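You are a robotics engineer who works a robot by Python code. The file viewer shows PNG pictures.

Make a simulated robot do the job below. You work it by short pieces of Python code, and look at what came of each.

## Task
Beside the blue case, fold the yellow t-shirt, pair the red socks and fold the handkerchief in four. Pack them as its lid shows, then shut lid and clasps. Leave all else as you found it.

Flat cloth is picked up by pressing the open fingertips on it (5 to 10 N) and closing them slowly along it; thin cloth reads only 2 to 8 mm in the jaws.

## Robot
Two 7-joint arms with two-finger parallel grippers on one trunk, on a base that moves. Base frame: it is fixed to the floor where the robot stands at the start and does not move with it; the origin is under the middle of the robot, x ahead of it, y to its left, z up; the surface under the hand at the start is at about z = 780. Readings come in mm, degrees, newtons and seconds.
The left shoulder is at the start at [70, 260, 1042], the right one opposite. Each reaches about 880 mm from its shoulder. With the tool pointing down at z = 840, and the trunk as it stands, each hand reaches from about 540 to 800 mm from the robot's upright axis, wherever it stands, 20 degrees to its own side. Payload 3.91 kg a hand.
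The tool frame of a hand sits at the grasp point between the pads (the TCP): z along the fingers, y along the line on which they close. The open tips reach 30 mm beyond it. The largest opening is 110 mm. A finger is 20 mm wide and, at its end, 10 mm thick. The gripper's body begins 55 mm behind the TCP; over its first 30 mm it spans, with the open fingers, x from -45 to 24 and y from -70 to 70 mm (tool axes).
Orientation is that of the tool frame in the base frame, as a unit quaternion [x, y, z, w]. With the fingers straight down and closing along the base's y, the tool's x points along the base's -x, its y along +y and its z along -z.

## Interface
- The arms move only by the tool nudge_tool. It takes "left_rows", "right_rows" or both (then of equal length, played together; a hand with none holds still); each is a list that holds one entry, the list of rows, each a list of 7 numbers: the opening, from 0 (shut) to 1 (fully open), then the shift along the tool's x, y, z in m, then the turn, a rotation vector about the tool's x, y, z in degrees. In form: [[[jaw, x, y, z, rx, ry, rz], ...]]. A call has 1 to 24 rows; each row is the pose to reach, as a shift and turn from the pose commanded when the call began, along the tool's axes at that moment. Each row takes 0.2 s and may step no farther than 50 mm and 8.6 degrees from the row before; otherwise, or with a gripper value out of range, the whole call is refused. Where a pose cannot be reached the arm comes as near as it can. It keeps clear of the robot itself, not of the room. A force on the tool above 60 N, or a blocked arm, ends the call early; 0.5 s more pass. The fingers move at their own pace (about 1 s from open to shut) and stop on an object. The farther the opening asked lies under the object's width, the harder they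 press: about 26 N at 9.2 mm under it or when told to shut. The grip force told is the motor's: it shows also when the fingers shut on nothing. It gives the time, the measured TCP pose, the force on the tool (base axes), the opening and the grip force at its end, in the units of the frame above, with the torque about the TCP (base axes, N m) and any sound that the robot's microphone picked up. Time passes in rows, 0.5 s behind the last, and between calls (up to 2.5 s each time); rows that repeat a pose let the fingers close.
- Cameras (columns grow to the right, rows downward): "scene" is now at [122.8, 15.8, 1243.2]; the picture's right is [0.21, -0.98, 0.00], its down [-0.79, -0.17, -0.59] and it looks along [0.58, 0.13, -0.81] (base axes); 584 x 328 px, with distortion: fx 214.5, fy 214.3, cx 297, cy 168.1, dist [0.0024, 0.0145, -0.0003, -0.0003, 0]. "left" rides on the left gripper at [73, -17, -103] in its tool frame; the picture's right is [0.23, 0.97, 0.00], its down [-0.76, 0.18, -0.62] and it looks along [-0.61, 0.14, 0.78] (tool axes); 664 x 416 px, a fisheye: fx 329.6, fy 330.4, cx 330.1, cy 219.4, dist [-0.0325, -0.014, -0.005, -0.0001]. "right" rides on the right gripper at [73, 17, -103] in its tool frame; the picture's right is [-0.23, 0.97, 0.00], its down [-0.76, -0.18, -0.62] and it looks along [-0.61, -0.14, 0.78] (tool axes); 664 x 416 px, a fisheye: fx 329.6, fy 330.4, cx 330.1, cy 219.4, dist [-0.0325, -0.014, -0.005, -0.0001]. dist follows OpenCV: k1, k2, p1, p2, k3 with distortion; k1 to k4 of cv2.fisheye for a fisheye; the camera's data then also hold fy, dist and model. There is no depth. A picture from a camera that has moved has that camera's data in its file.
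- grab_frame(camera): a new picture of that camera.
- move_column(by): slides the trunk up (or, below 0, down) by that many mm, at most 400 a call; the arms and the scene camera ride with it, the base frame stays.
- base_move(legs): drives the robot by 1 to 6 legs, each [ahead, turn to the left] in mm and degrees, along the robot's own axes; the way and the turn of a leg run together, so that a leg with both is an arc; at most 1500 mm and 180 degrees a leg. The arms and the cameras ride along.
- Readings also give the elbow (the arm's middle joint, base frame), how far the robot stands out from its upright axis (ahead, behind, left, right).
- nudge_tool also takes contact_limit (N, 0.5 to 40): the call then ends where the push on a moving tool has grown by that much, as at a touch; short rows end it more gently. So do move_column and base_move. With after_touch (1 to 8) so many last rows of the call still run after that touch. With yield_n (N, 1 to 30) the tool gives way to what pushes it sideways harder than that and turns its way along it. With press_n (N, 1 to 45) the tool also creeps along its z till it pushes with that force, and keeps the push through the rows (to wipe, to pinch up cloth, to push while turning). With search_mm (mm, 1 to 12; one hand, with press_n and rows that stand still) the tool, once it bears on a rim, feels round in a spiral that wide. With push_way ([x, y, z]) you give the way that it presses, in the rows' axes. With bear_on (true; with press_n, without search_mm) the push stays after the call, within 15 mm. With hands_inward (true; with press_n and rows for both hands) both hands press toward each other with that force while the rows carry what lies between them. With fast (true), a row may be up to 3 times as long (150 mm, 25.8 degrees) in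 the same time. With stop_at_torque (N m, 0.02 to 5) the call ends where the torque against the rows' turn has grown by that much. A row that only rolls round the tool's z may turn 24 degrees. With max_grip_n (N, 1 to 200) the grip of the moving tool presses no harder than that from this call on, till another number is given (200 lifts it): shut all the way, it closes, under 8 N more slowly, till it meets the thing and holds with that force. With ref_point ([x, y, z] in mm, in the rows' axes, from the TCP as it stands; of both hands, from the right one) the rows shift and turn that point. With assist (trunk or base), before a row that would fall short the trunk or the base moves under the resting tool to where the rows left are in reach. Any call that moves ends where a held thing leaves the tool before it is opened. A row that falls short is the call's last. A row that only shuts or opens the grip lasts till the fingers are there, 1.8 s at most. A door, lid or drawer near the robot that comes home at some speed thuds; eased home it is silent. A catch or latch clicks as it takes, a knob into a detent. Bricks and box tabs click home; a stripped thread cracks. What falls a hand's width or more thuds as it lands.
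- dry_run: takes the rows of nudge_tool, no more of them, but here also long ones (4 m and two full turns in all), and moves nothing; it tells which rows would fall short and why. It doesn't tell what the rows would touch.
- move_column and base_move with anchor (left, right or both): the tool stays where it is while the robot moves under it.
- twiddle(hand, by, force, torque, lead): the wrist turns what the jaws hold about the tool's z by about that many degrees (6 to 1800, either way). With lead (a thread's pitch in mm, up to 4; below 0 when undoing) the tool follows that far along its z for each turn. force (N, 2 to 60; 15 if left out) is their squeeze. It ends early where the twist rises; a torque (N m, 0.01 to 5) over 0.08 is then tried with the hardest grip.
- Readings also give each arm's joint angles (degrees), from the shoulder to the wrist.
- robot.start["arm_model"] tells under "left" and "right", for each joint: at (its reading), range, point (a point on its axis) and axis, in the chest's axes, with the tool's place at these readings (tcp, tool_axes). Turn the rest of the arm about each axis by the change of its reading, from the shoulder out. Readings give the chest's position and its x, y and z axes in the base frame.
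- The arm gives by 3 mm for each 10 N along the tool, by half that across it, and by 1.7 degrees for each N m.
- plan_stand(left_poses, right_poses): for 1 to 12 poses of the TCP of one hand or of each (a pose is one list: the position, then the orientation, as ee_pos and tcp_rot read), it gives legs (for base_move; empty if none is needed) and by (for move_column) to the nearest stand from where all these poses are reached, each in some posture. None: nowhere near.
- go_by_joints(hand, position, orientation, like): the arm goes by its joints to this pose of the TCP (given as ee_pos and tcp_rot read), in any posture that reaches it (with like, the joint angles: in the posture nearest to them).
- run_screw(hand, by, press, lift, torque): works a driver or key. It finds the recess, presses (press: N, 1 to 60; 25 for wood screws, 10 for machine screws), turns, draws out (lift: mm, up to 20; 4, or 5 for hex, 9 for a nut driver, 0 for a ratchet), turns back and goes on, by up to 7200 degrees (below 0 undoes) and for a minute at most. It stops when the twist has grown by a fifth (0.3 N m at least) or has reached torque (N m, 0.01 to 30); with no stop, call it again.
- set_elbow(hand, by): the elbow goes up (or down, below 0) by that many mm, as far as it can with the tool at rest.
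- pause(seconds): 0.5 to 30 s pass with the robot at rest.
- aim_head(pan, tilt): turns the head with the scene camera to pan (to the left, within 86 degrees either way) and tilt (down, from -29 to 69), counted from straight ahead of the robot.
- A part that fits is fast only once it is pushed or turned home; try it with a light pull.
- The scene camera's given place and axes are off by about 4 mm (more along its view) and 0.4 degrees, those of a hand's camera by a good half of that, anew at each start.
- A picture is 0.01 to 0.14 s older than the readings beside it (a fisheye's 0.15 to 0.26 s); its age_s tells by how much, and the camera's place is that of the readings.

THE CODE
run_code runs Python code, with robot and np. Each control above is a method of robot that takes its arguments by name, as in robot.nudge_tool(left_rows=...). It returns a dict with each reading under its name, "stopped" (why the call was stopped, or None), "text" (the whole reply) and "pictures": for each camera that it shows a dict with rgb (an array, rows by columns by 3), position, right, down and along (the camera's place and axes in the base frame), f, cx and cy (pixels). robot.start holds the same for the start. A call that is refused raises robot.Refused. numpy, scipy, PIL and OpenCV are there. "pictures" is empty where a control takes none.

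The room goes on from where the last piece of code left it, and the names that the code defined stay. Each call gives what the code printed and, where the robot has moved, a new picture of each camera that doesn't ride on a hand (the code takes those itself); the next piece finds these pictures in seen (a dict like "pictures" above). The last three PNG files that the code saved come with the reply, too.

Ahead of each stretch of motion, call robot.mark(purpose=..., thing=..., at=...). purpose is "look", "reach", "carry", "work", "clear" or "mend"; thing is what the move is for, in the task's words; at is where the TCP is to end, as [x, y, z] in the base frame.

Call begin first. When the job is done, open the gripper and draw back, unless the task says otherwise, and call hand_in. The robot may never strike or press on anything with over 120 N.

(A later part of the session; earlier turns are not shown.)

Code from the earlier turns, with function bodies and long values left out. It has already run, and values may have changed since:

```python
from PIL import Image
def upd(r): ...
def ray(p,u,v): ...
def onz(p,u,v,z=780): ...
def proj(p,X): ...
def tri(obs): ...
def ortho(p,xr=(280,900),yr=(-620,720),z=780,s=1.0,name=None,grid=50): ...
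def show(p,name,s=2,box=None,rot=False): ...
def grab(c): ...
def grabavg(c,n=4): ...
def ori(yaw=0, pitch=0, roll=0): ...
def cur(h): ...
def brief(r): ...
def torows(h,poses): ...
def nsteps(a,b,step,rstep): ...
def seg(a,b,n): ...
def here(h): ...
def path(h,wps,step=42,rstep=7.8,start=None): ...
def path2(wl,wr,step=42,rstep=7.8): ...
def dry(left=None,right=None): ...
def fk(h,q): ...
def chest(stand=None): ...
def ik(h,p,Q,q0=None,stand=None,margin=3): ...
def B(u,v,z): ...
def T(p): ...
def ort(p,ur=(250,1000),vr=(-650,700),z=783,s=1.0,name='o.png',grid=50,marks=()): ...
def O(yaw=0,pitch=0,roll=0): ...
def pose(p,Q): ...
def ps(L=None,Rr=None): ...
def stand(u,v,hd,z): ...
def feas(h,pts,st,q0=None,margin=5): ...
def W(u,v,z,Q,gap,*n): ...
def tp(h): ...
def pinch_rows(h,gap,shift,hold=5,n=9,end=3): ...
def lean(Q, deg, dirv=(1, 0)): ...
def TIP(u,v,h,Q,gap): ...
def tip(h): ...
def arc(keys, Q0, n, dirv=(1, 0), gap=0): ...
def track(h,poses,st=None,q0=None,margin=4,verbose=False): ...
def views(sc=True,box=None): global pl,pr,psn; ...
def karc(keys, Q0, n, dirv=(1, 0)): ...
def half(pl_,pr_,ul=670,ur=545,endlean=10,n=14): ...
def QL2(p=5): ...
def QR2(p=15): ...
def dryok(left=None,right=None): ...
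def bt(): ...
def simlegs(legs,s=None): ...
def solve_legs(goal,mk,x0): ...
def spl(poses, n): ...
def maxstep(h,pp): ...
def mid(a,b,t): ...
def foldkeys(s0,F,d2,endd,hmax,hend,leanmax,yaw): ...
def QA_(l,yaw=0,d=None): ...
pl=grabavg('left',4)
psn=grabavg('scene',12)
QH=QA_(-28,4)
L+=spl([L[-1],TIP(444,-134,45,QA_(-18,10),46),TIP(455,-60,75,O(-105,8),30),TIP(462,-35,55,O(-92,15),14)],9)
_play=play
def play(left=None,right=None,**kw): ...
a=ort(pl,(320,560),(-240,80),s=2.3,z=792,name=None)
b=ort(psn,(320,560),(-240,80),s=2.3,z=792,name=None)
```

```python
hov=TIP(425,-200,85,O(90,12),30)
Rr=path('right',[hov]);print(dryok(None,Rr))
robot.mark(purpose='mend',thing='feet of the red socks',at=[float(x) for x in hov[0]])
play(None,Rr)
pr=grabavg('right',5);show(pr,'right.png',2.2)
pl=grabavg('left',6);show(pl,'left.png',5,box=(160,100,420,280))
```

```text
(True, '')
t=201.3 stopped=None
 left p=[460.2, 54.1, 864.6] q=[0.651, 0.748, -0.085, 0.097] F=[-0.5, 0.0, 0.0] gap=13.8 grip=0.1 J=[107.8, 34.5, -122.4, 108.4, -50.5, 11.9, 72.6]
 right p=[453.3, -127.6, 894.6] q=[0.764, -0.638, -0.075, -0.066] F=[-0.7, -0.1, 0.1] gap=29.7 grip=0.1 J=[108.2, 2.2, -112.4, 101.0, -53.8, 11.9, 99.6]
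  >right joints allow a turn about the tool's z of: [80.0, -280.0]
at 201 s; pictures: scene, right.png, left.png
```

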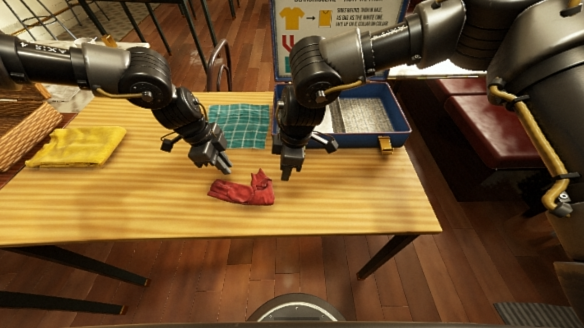

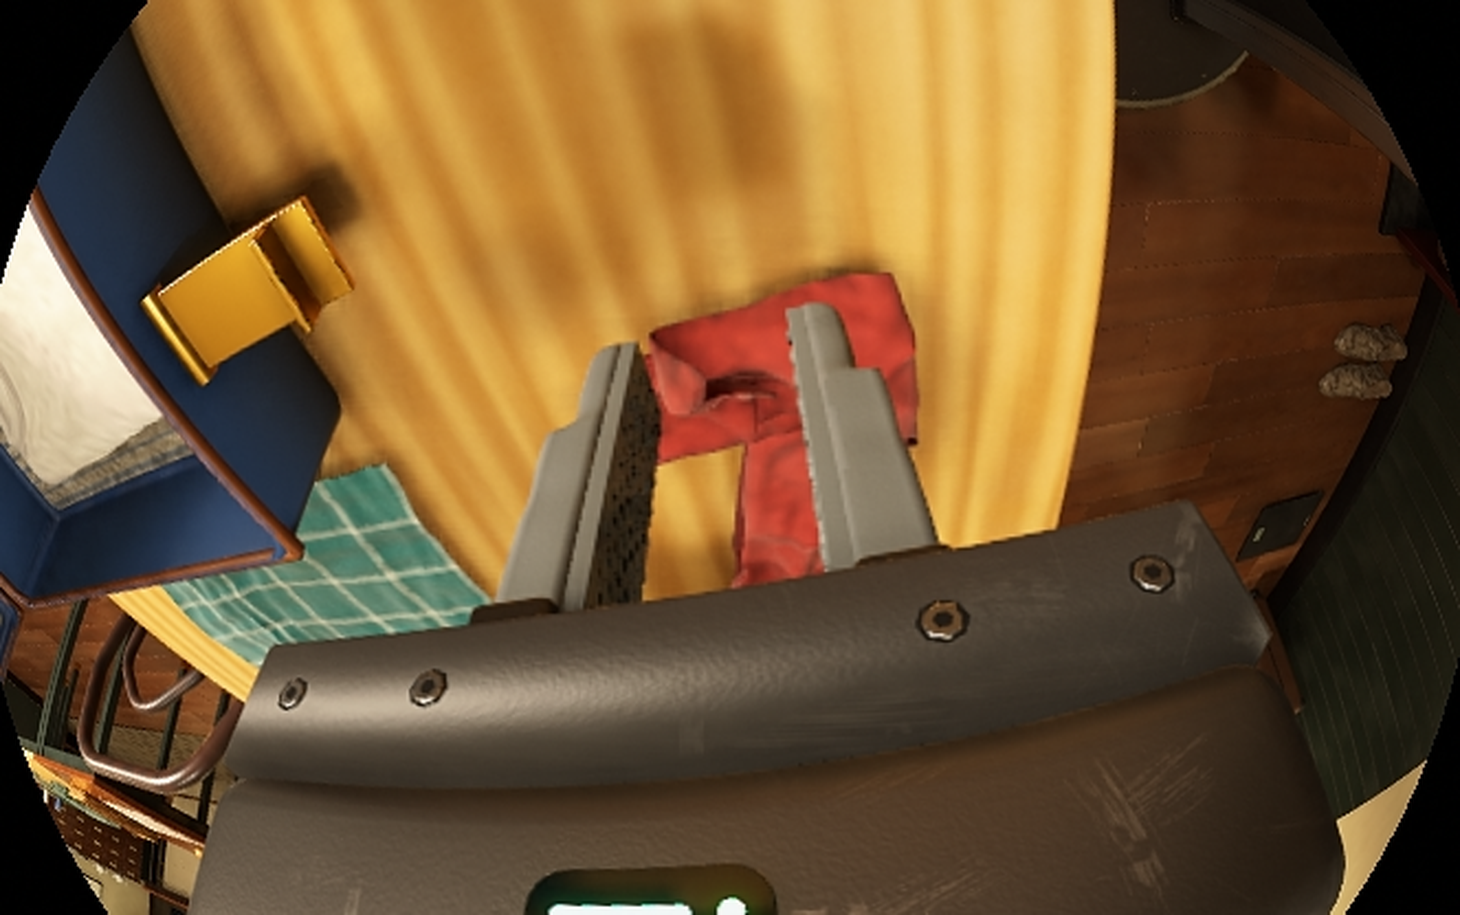

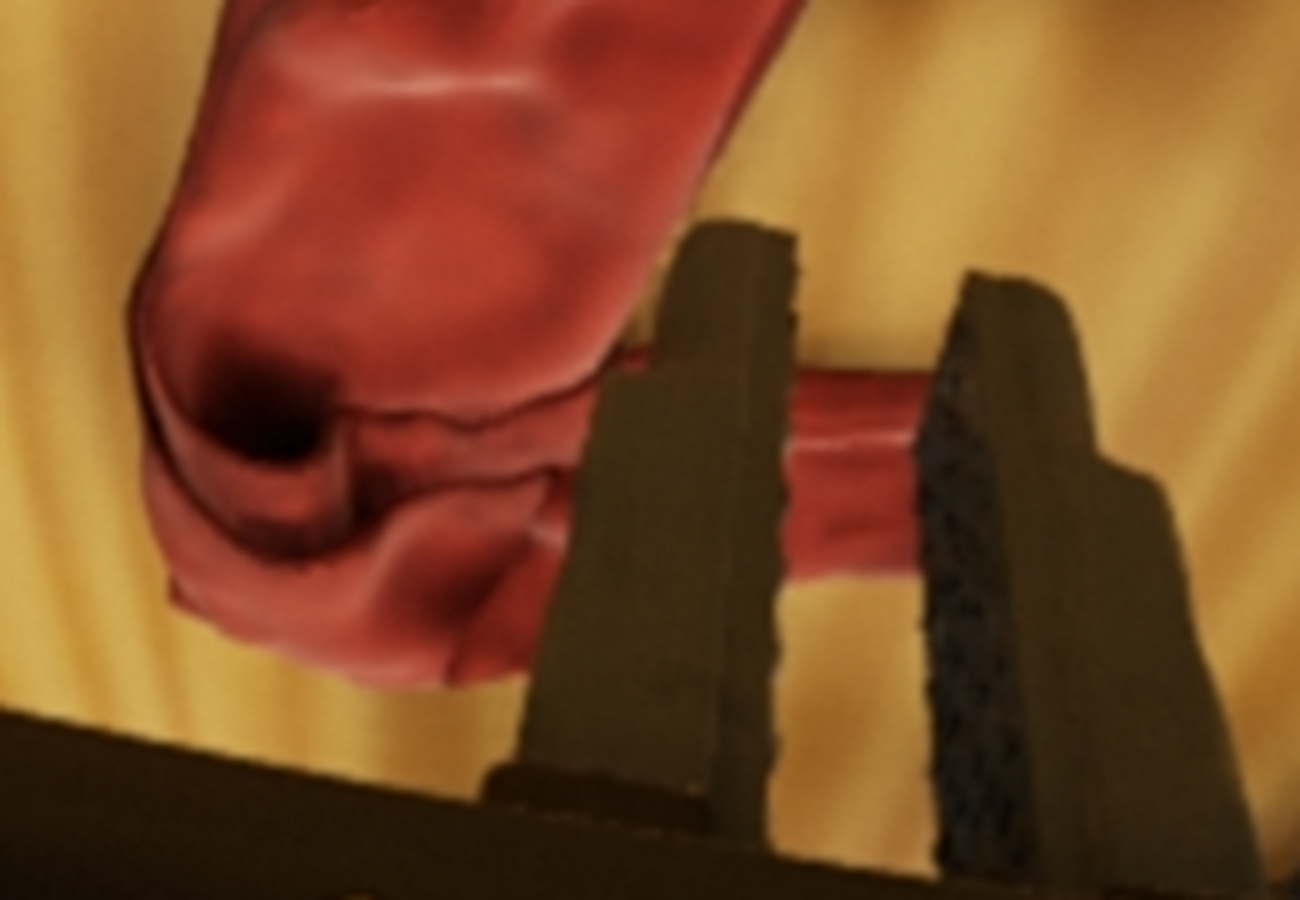

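```python
cuff=np.array([436,21.]);dl=np.array([-0.27,-0.963]);g=cuff+dl*28;QC=O(-15.7)
L,Rr=path2([TIP(*g,45,QC,36)],[TIP(420,-330,130,O(80,25),30)])
test=[L[-1],TIP(*g,3,QC,36),TIP(410,-70,170,O(-10),0),TIP(400,-110,310,O(-5),0),TIP(480,60,10,O(3),0)]
print(dryok(L,Rr),dryok(test,[Rr[-1]]*5),track('left',test))
robot.mark(purpose='mend',thing='cuffs of the red socks',at=[float(x) for x in L[-1][0]])
play(L,Rr)
views(box=(170,120,330,230))
ort(pl,(340,520),(-200,60),s=4,z=788,name='right.png',marks=[g])
```

```text
(True, '') (False, 'left hand would fall short: row 4, 5 (row 4: joint 5, 7 at its end (1 is at the shoulder); short by 146.0 mm and 5.0 degrees; another posture of the arm reaches the last ') ([0, 0, 19, 24, 0], array([ 103.6,   34.8, -124.3,  101.2,  -62.1,    5.9,  158.5]))
t=203.8 stopped=None
 left p=[423.1, 67.6, 857.0] q=[0.049, 0.999, -0.001, -0.001] F=[0.0, -0.1, -0.3] gap=35.9 grip=0.0 J=[106.8, 30.3, -119.4, 115.1, -65.3, 4.8, 157.4]
 right p=[470.9, -267.2, 937.4] q=[-0.69, 0.69, 0.158, 0.154] F=[-0.4, -0.4, 0.1] gap=29.7 grip=0.1 J=[110.0, 33.6, -110.6, 121.2, -48.1, 6.8, 98.7]
  >left joints allow a turn about the tool's z of: [330.0, -10.0]
  >right joints allow a turn about the tool's z of: [70.0, -270.0]
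at 204 s; pictures: scene, left.png, scene.png, right.png
```

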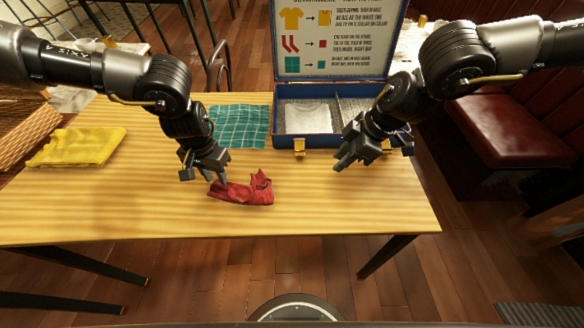

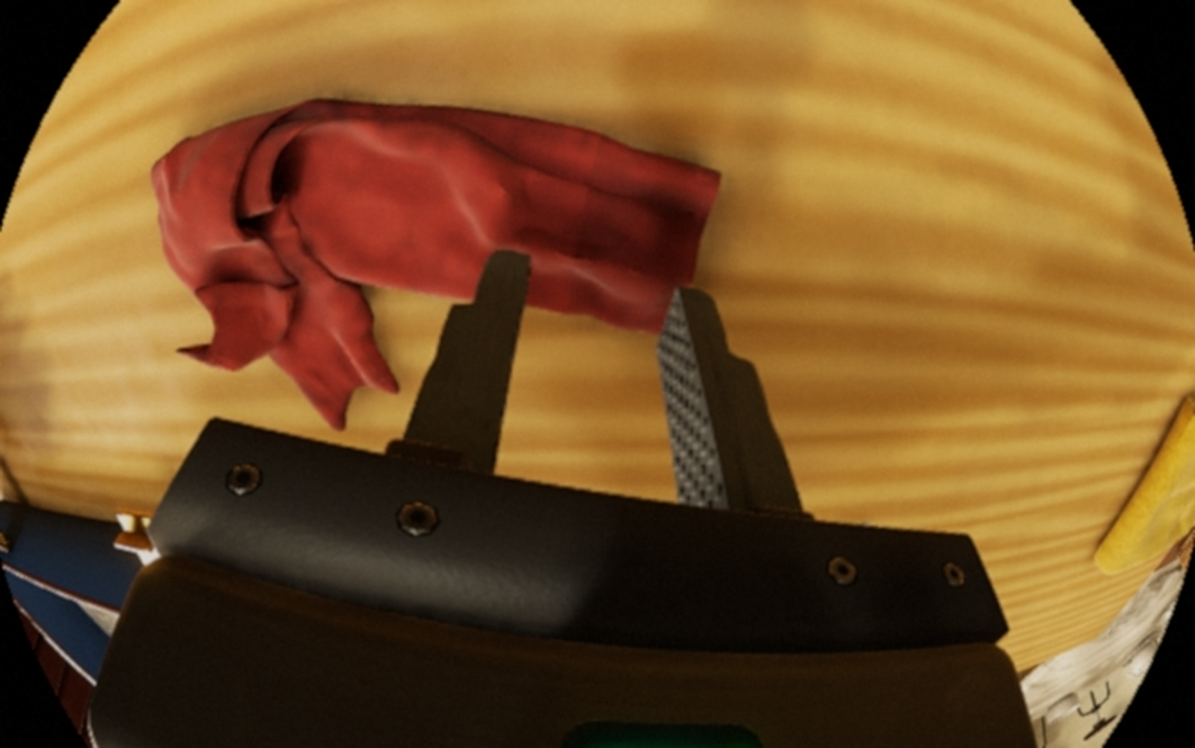

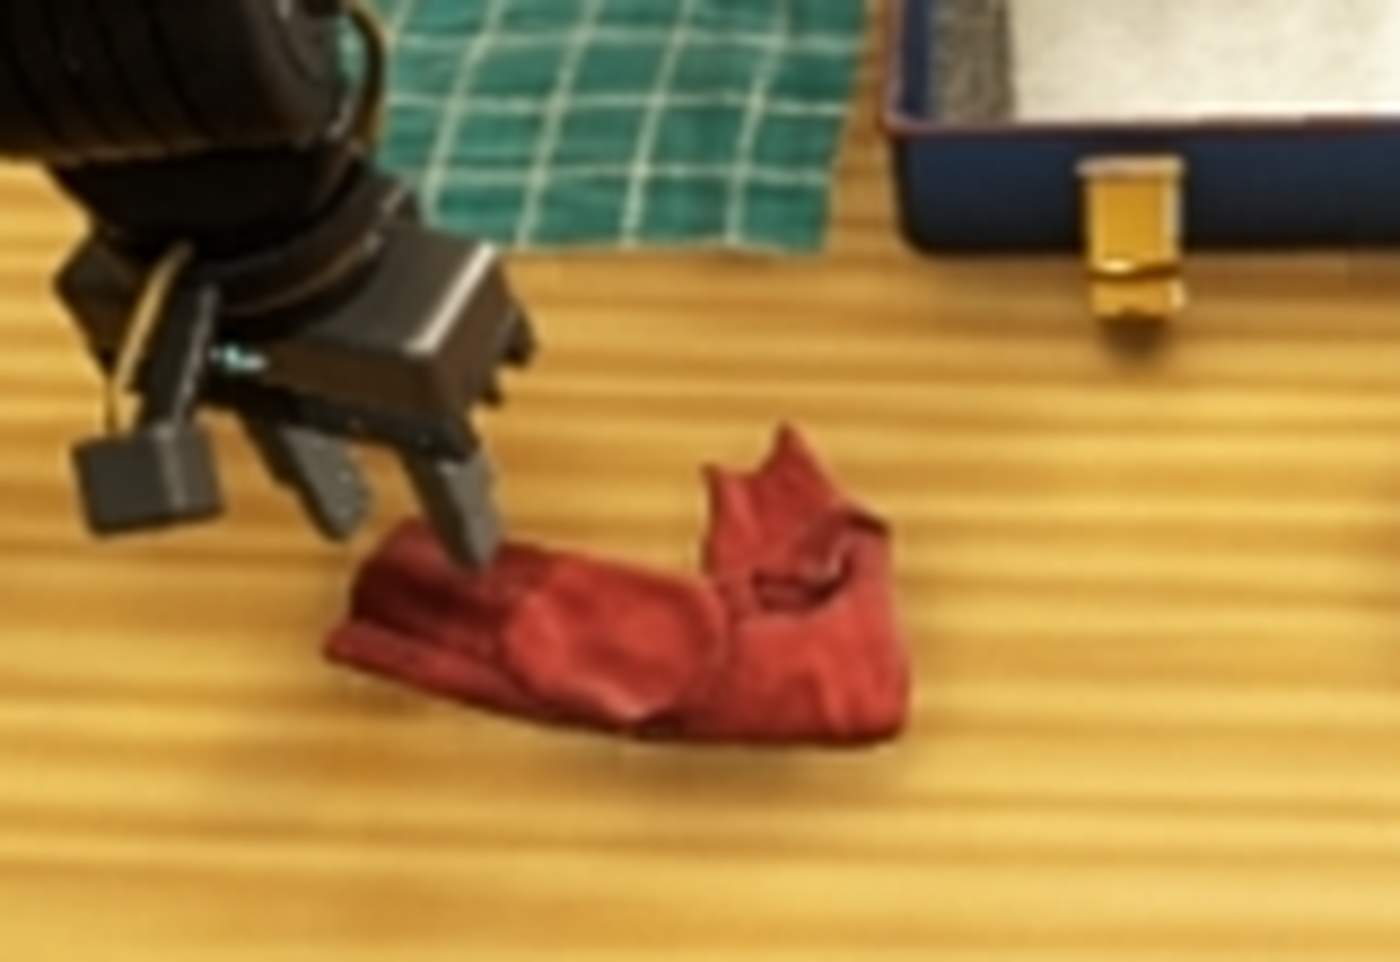

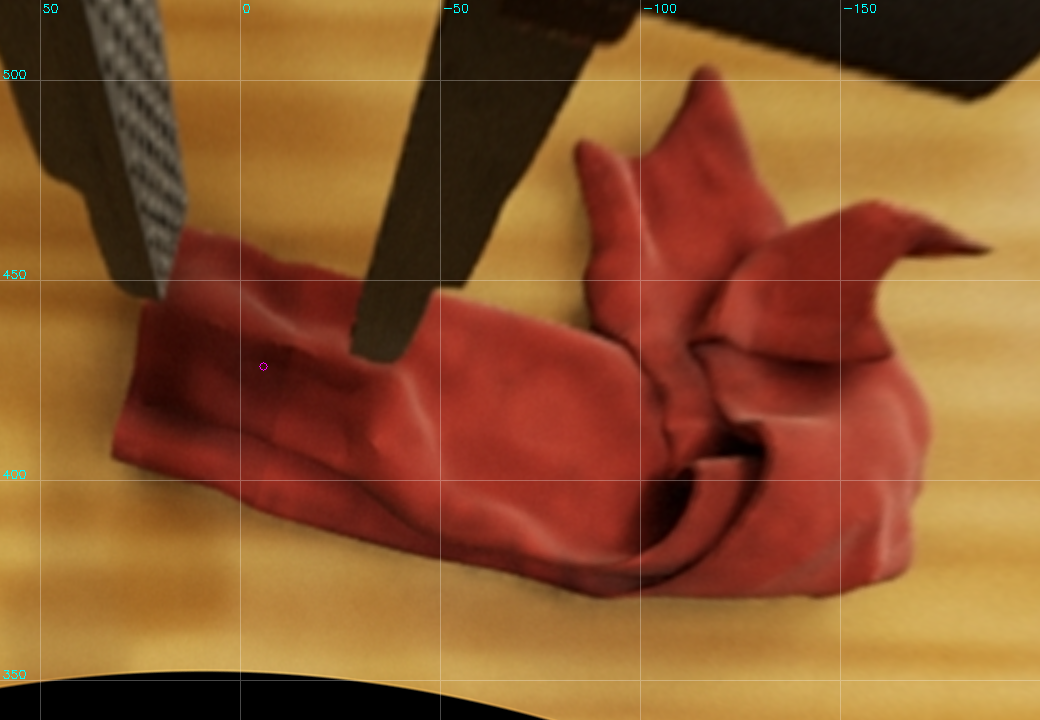

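```python
g=np.array([431,-5.])
play(path('left',[TIP(*g,11,QC,36)],step=14),quiet=True)
r=play(pinch_rows('left',36,tuple(dl*10),hold=7,n=8),press_n=8)
def QD(yaw,l): return lean(O(yaw),l,(0,1))
up=spl([here('left'),TIP(425,-35,70,QD(-15,8),0),TIP(420,-85,180,QD(-12,25),0),TIP(425,-125,305,QD(-5,38),0)],14)
print(dryok(up),track('left',up+[TIP(460,-40,160,QD(8,38),0),TIP(462,70,16,QD(11,35),0)]))
```

```text
t=208.6 stopped=None
 left p=[424.2, 60.4, 815.1] q=[0.051, 0.999, 0.001, 0.002] F=[0.5, 1.5, 7.7] gap=7.0 grip=22.1 J=[101.7, 28.4, -121.1, 112.7, -62.7, -0.1, 156.6]
 right p=[470.7, -266.9, 937.4] q=[-0.69, 0.69, 0.158, 0.153] F=[-0.3, -0.5, -0.1] gap=29.7 grip=0.0 J=[110.0, 33.5, -110.6, 121.1, -48.1, 6.8, 98.6]
  >left joints allow a turn about the tool's z of: [330.0, -10.0]
(True, '') ([0, 0, 0, 0, 0, 0, 0, 0, 0, 0, 0, 0, 7, 16, 0, 0], array([ 69.9,  58.2, -76.3,  95. , -66.6,  17.6, 138.5]))
at 209 s; pictures: scene
```

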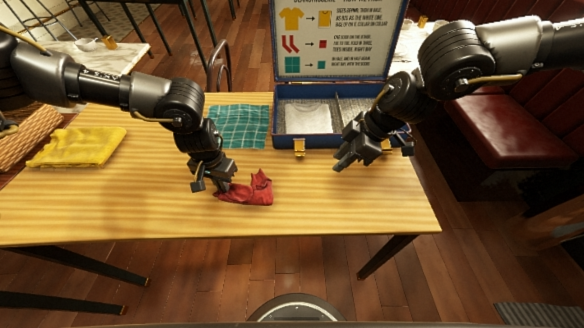

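```python
robot.mark(purpose='mend',thing='shake out the red socks',at=[float(x) for x in up[-1][0]])
play(up);print(tip('left'))
pl=grabavg('left',4);pr=grabavg('right',4);psn=grabavg('scene',8)
show(psn,'scene.png',6,box=(160,70,360,240));show(pl,'left.png',2);show(pr,'right.png',2,rot=True)
```

```text
t=211.9 stopped=None
 left p=[438.4, -32.1, 1106.2] q=[-0.043, 0.945, -0.323, 0.04] F=[-0.2, -0.3, -0.4] gap=6.6 grip=21.1 J=[96.6, 37.9, -58.3, 112.5, -81.7, 25.2, 172.4]
 right p=[471.3, -267.3, 936.8] q=[-0.69, 0.69, 0.158, 0.153] F=[-0.4, -0.3, -0.5] gap=29.7 grip=0.1 J=[110.1, 33.5, -110.6, 121.1, -48.1, 6.8, 98.7]
  >left joints allow a turn about the tool's z of: [350.0, 0.0]
[ 426.1 -126.2  301.6]
at 214 s; pictures: scene, scene.png, left.png, right.png
```

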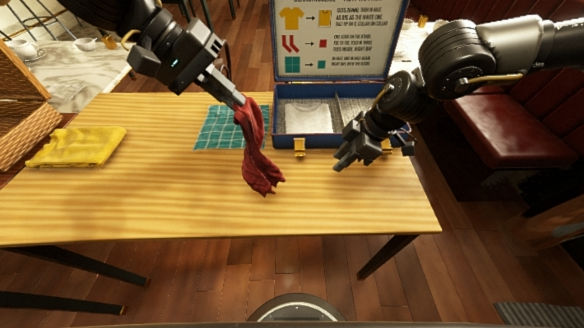

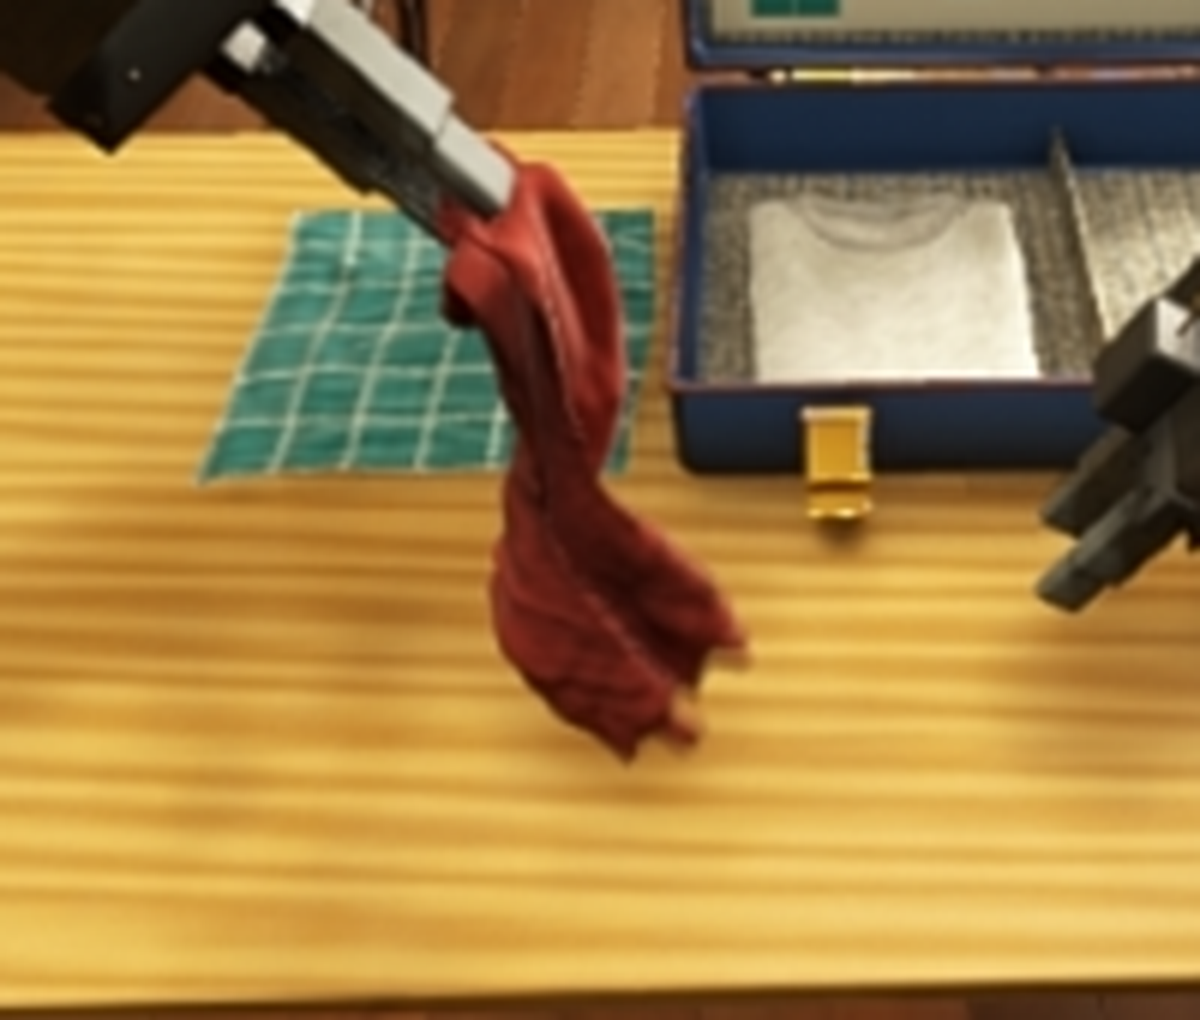

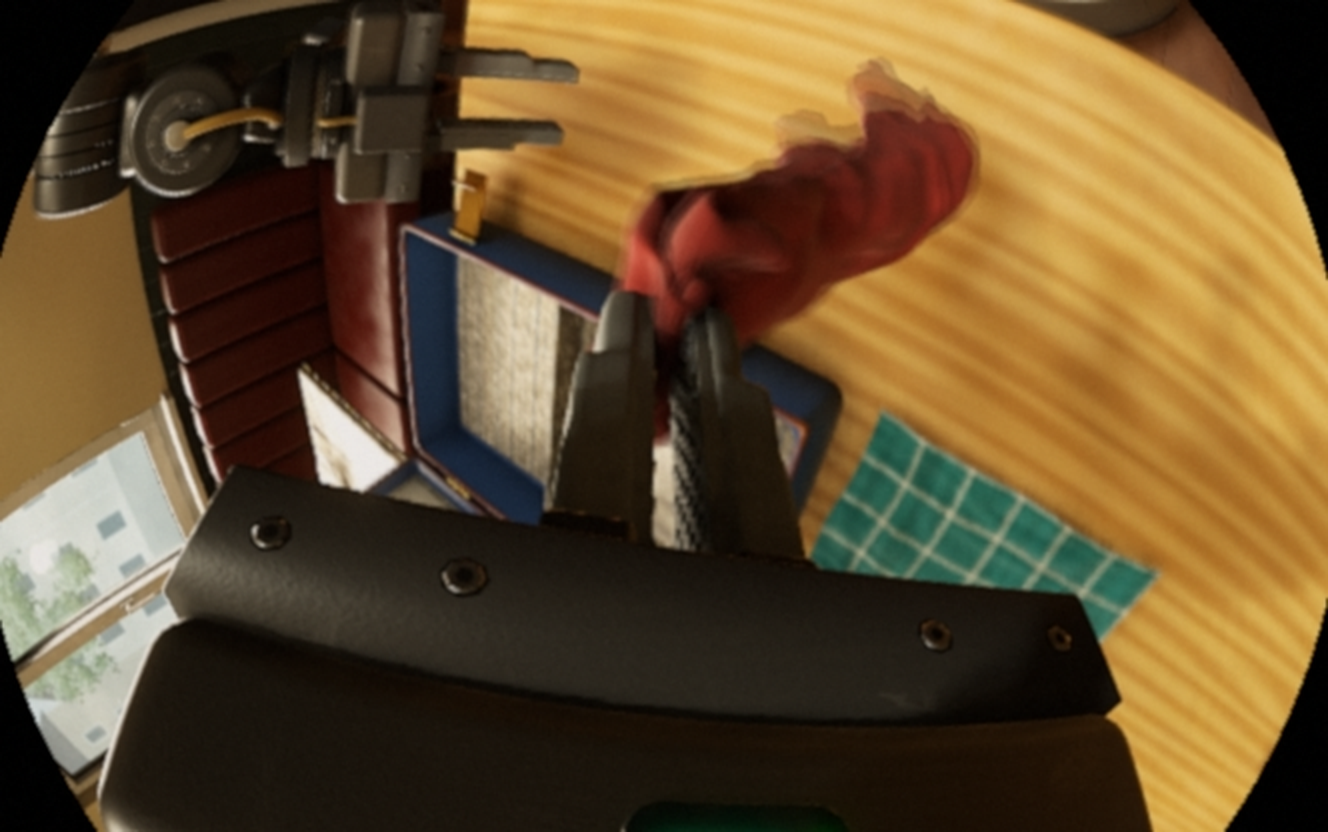

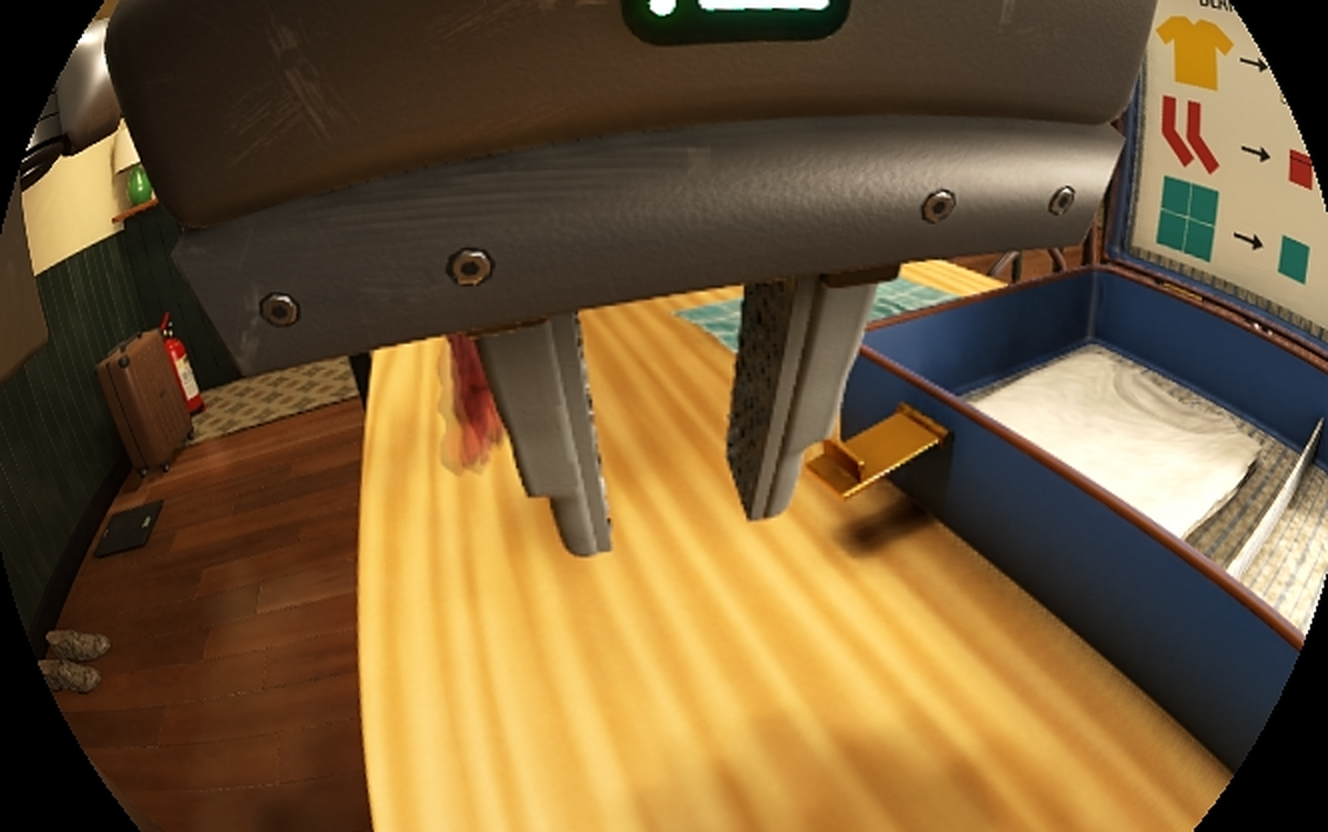

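```python
upd(robot.pause(seconds=4))
pl=grab('left');pr=grab('right');psn=grabavg('scene',3)
show(psn,'scene.png',7,box=(190,80,330,215));show(pl,'left.png',4,box=(250,0,550,220));show(pr,'right.png',6,box=(330,120,500,280),rot=True)
```

```text
at 218 s; pictures: scene, scene.png, left.png, right.png
```

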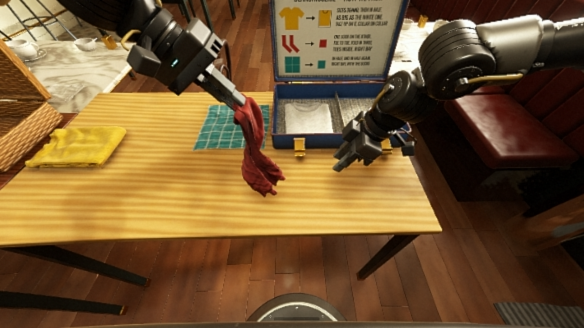

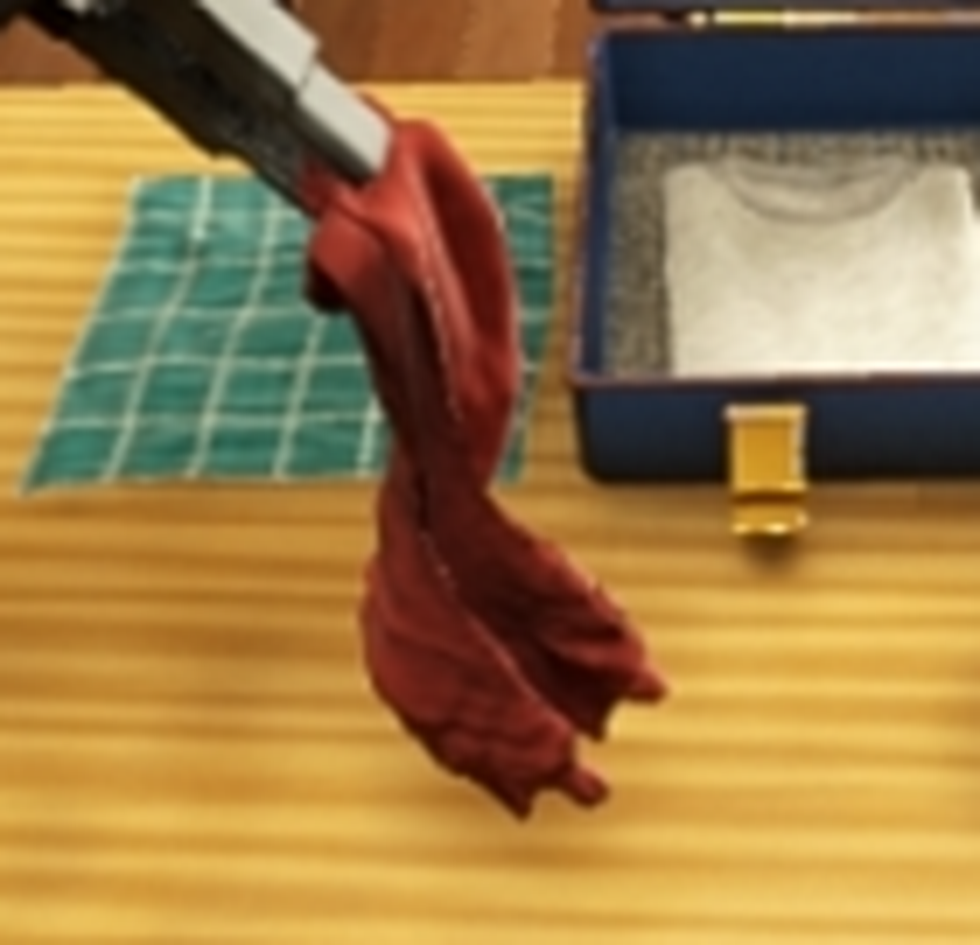

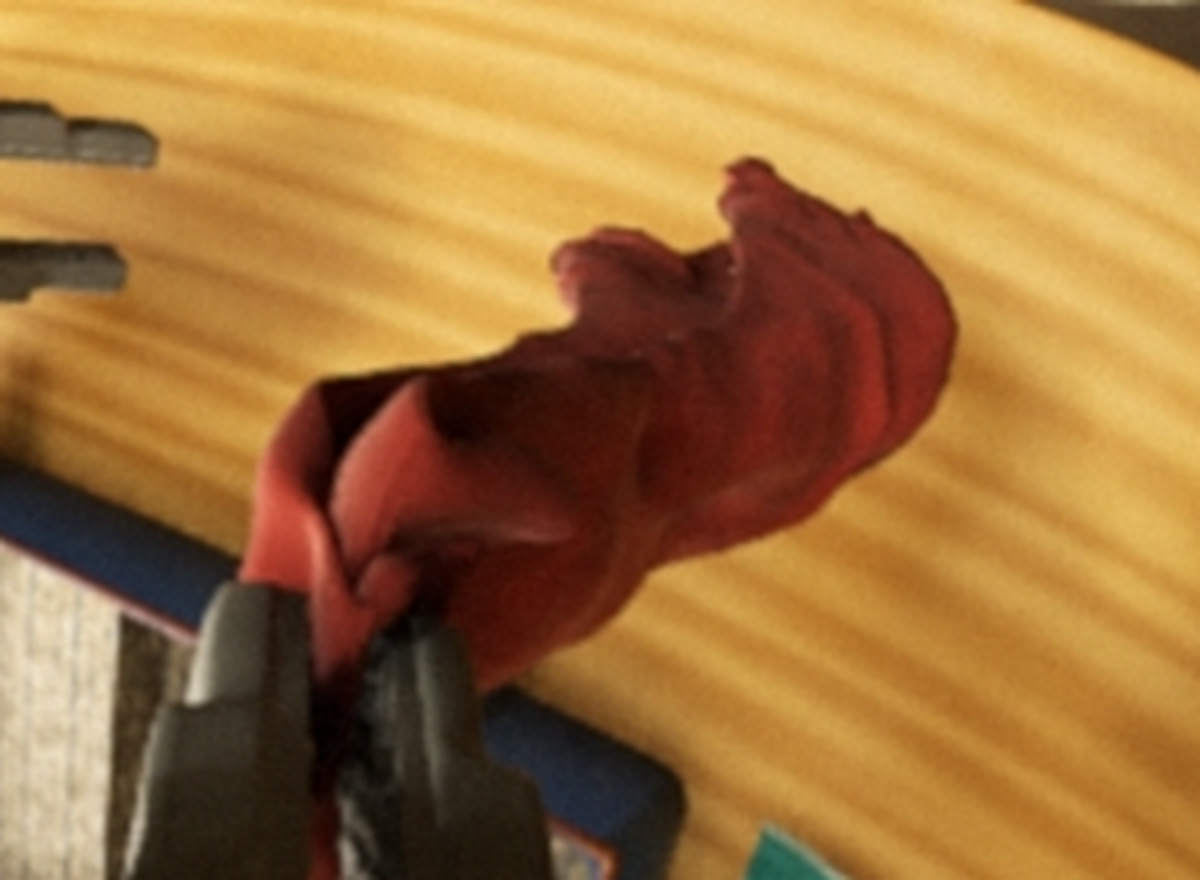

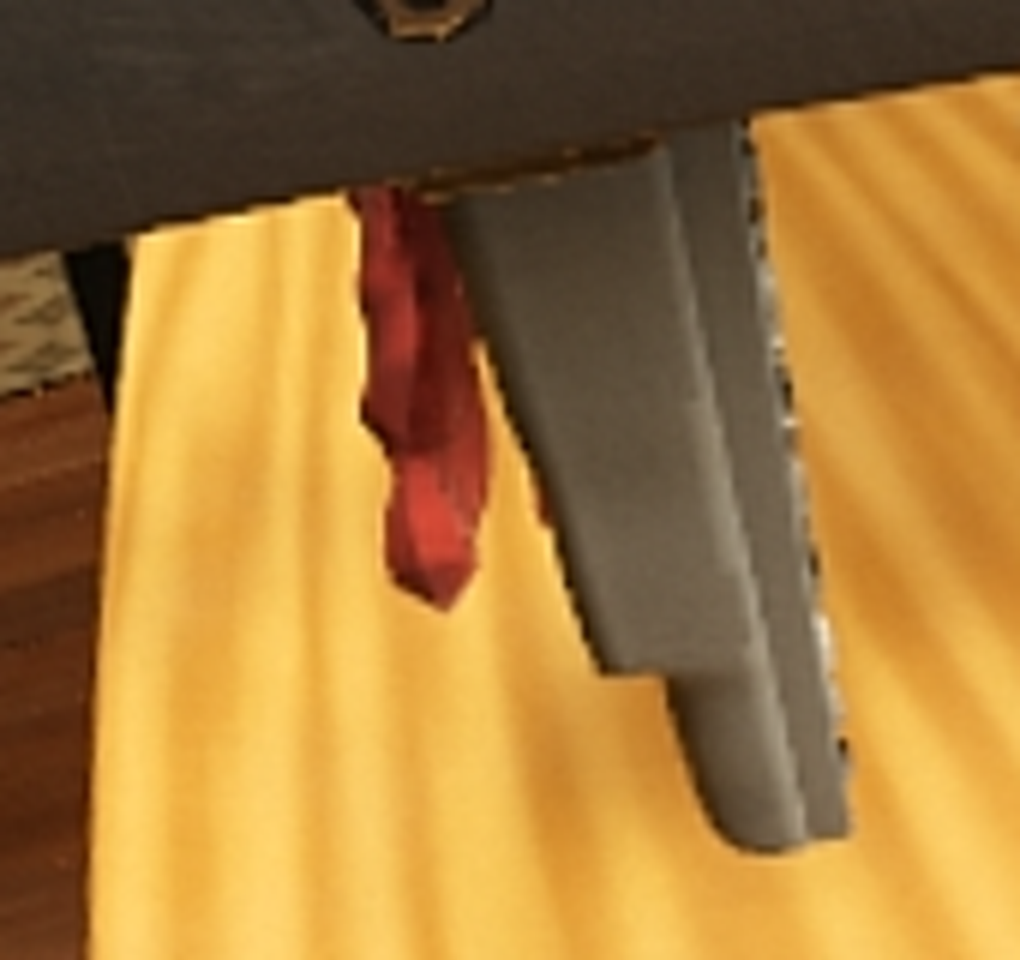

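```python
L=spl([here('left'),TIP(480,-130,298,QD(-8,38),0),TIP(462,-108,258,QD(-8,38),0),TIP(424,-62,195,QD(-5,36),0),TIP(418,5,120,QD(2,35),0),TIP(442,85,50,QD(9,33),0),TIP(455,125,17,QD(11,30),0)],24)
print(dryok(L),maxstep('left',L))
robot.mark(purpose='mend',thing='lay the red socks flat again',at=[float(x) for x in L[-1][0]])
play(L);print(tip('left'))
views(box=(130,120,330,240))
a=ort(pl,(320,560),(-180,180),s=2,z=788,name=None);b=ort(psn,(320,560),(-180,180),s=2,z=788,name=None)
Image.fromarray(np.hstack([a,b])).save('right.png')
```

```text
(True, '') (np.float64(30.1), np.float64(2.1))
t=223.1 stopped=None
 left p=[424.1, 217.3, 824.1] q=[-0.177, 0.949, -0.261, 0.0] F=[-0.2, 0.0, -0.3] gap=6.6 grip=21.1 J=[77.0, 62.3, -85.3, 93.8, -67.0, 19.0, 134.8]
 right p=[471.3, -266.8, 937.2] q=[-0.69, 0.69, 0.158, 0.153] F=[-0.4, -0.2, -0.5] gap=29.7 grip=0.1 J=[110.0, 33.6, -110.6, 121.0, -48.1, 6.8, 98.6]
  >left joints allow a turn about the tool's z of: [320.0, -40.0]
[455.5 125.2  17.2]
at 223 s; pictures: scene, left.png, scene.png, right.png
```

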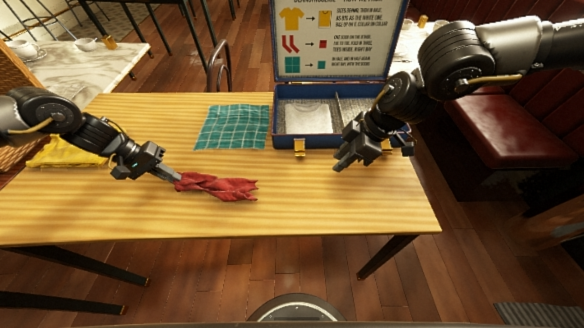

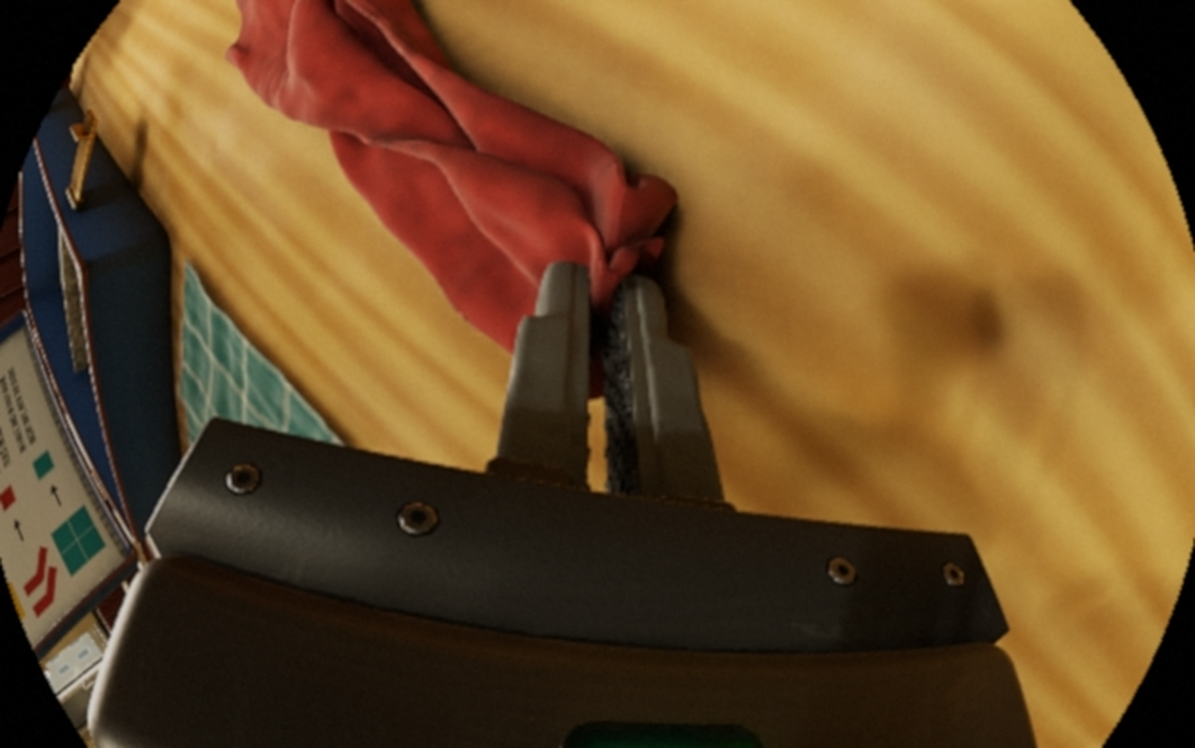

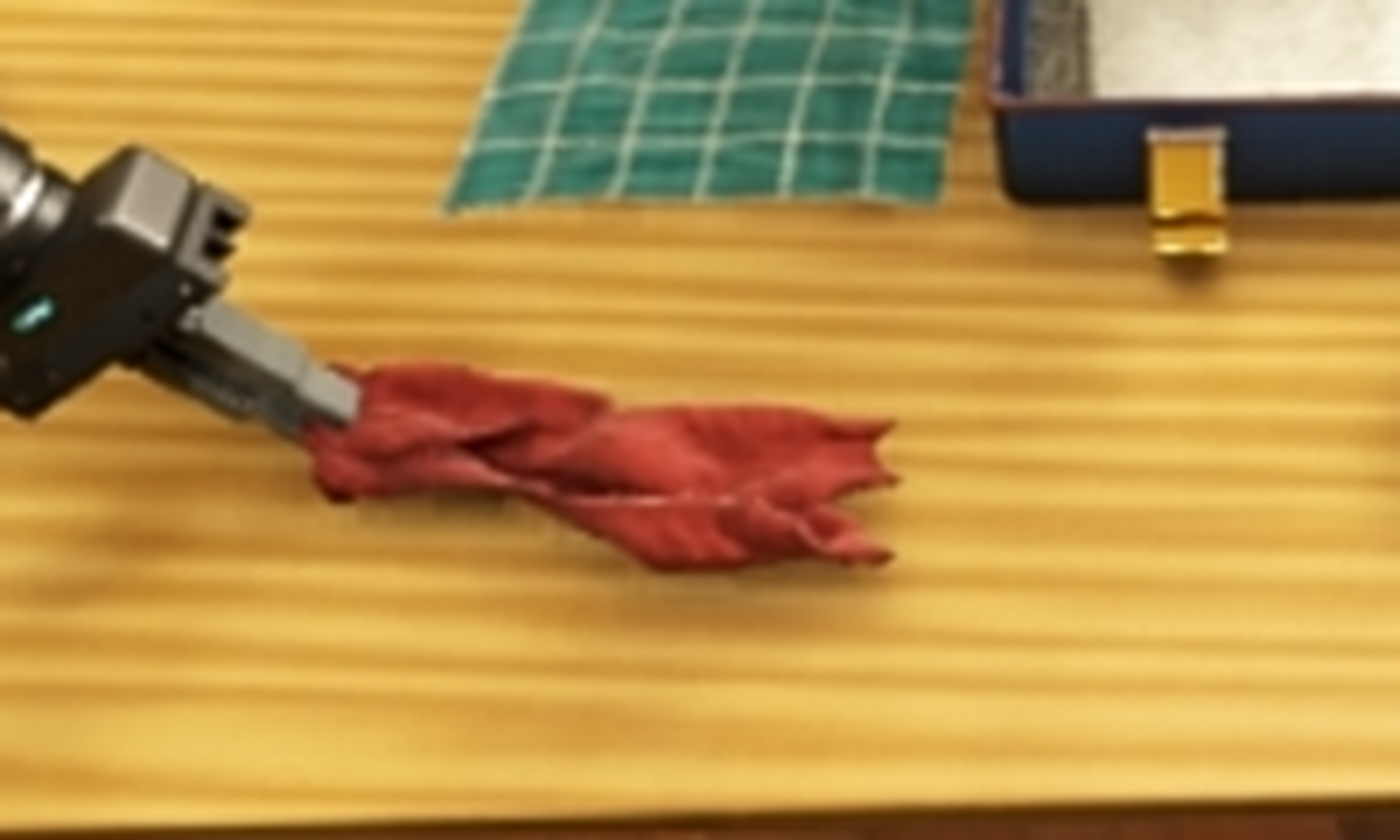

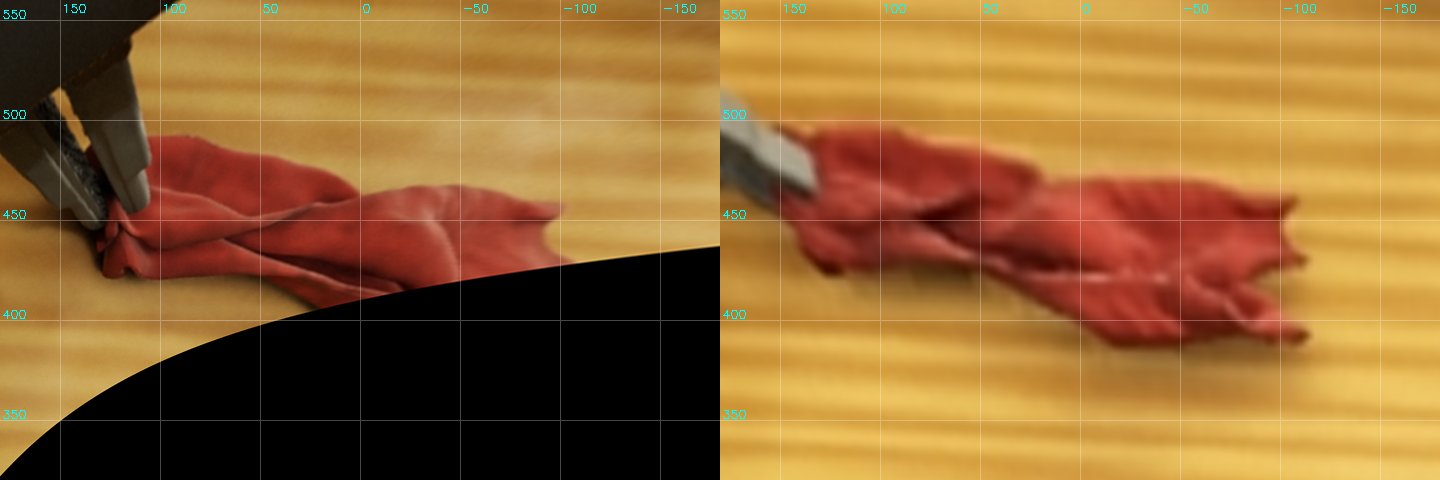

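```python
hov=TIP(425,-85,70,O(90,14),60)
Rr=path('right',[hov]);print(dryok(None,Rr))
robot.mark(purpose='mend',thing='toes of the red socks',at=[float(x) for x in hov[0]])
play(None,Rr)
pr=grabavg('right',5);show(pr,'right.png',3.5,box=(130,20,530,300))
ort(pr,(350,520),(-150,120),s=5,z=788,name='a.png')
pl=grabavg('left',6);show(pl,'left.png',4,box=(90,0,430,240))
```

```text
(True, '')
t=225.2 stopped=None
 left p=[424.2, 216.5, 824.5] q=[-0.177, 0.949, -0.26, 0.001] F=[0.0, -0.4, -0.1] gap=6.6 grip=20.7 J=[78.7, 62.4, -87.9, 94.2, -65.6, 19.4, 135.4]
 right p=[435.0, -17.2, 879.9] q=[0.759, -0.639, -0.092, -0.077] F=[-0.4, -0.4, -0.3] gap=60.3 grip=0.1 J=[104.1, -13.0, -110.9, 82.9, -53.4, 14.7, 99.8]
  >right joints allow a turn about the tool's z of: [80.0, -130.0]
at 225 s; pictures: scene, right.png, a.png, left.png
```

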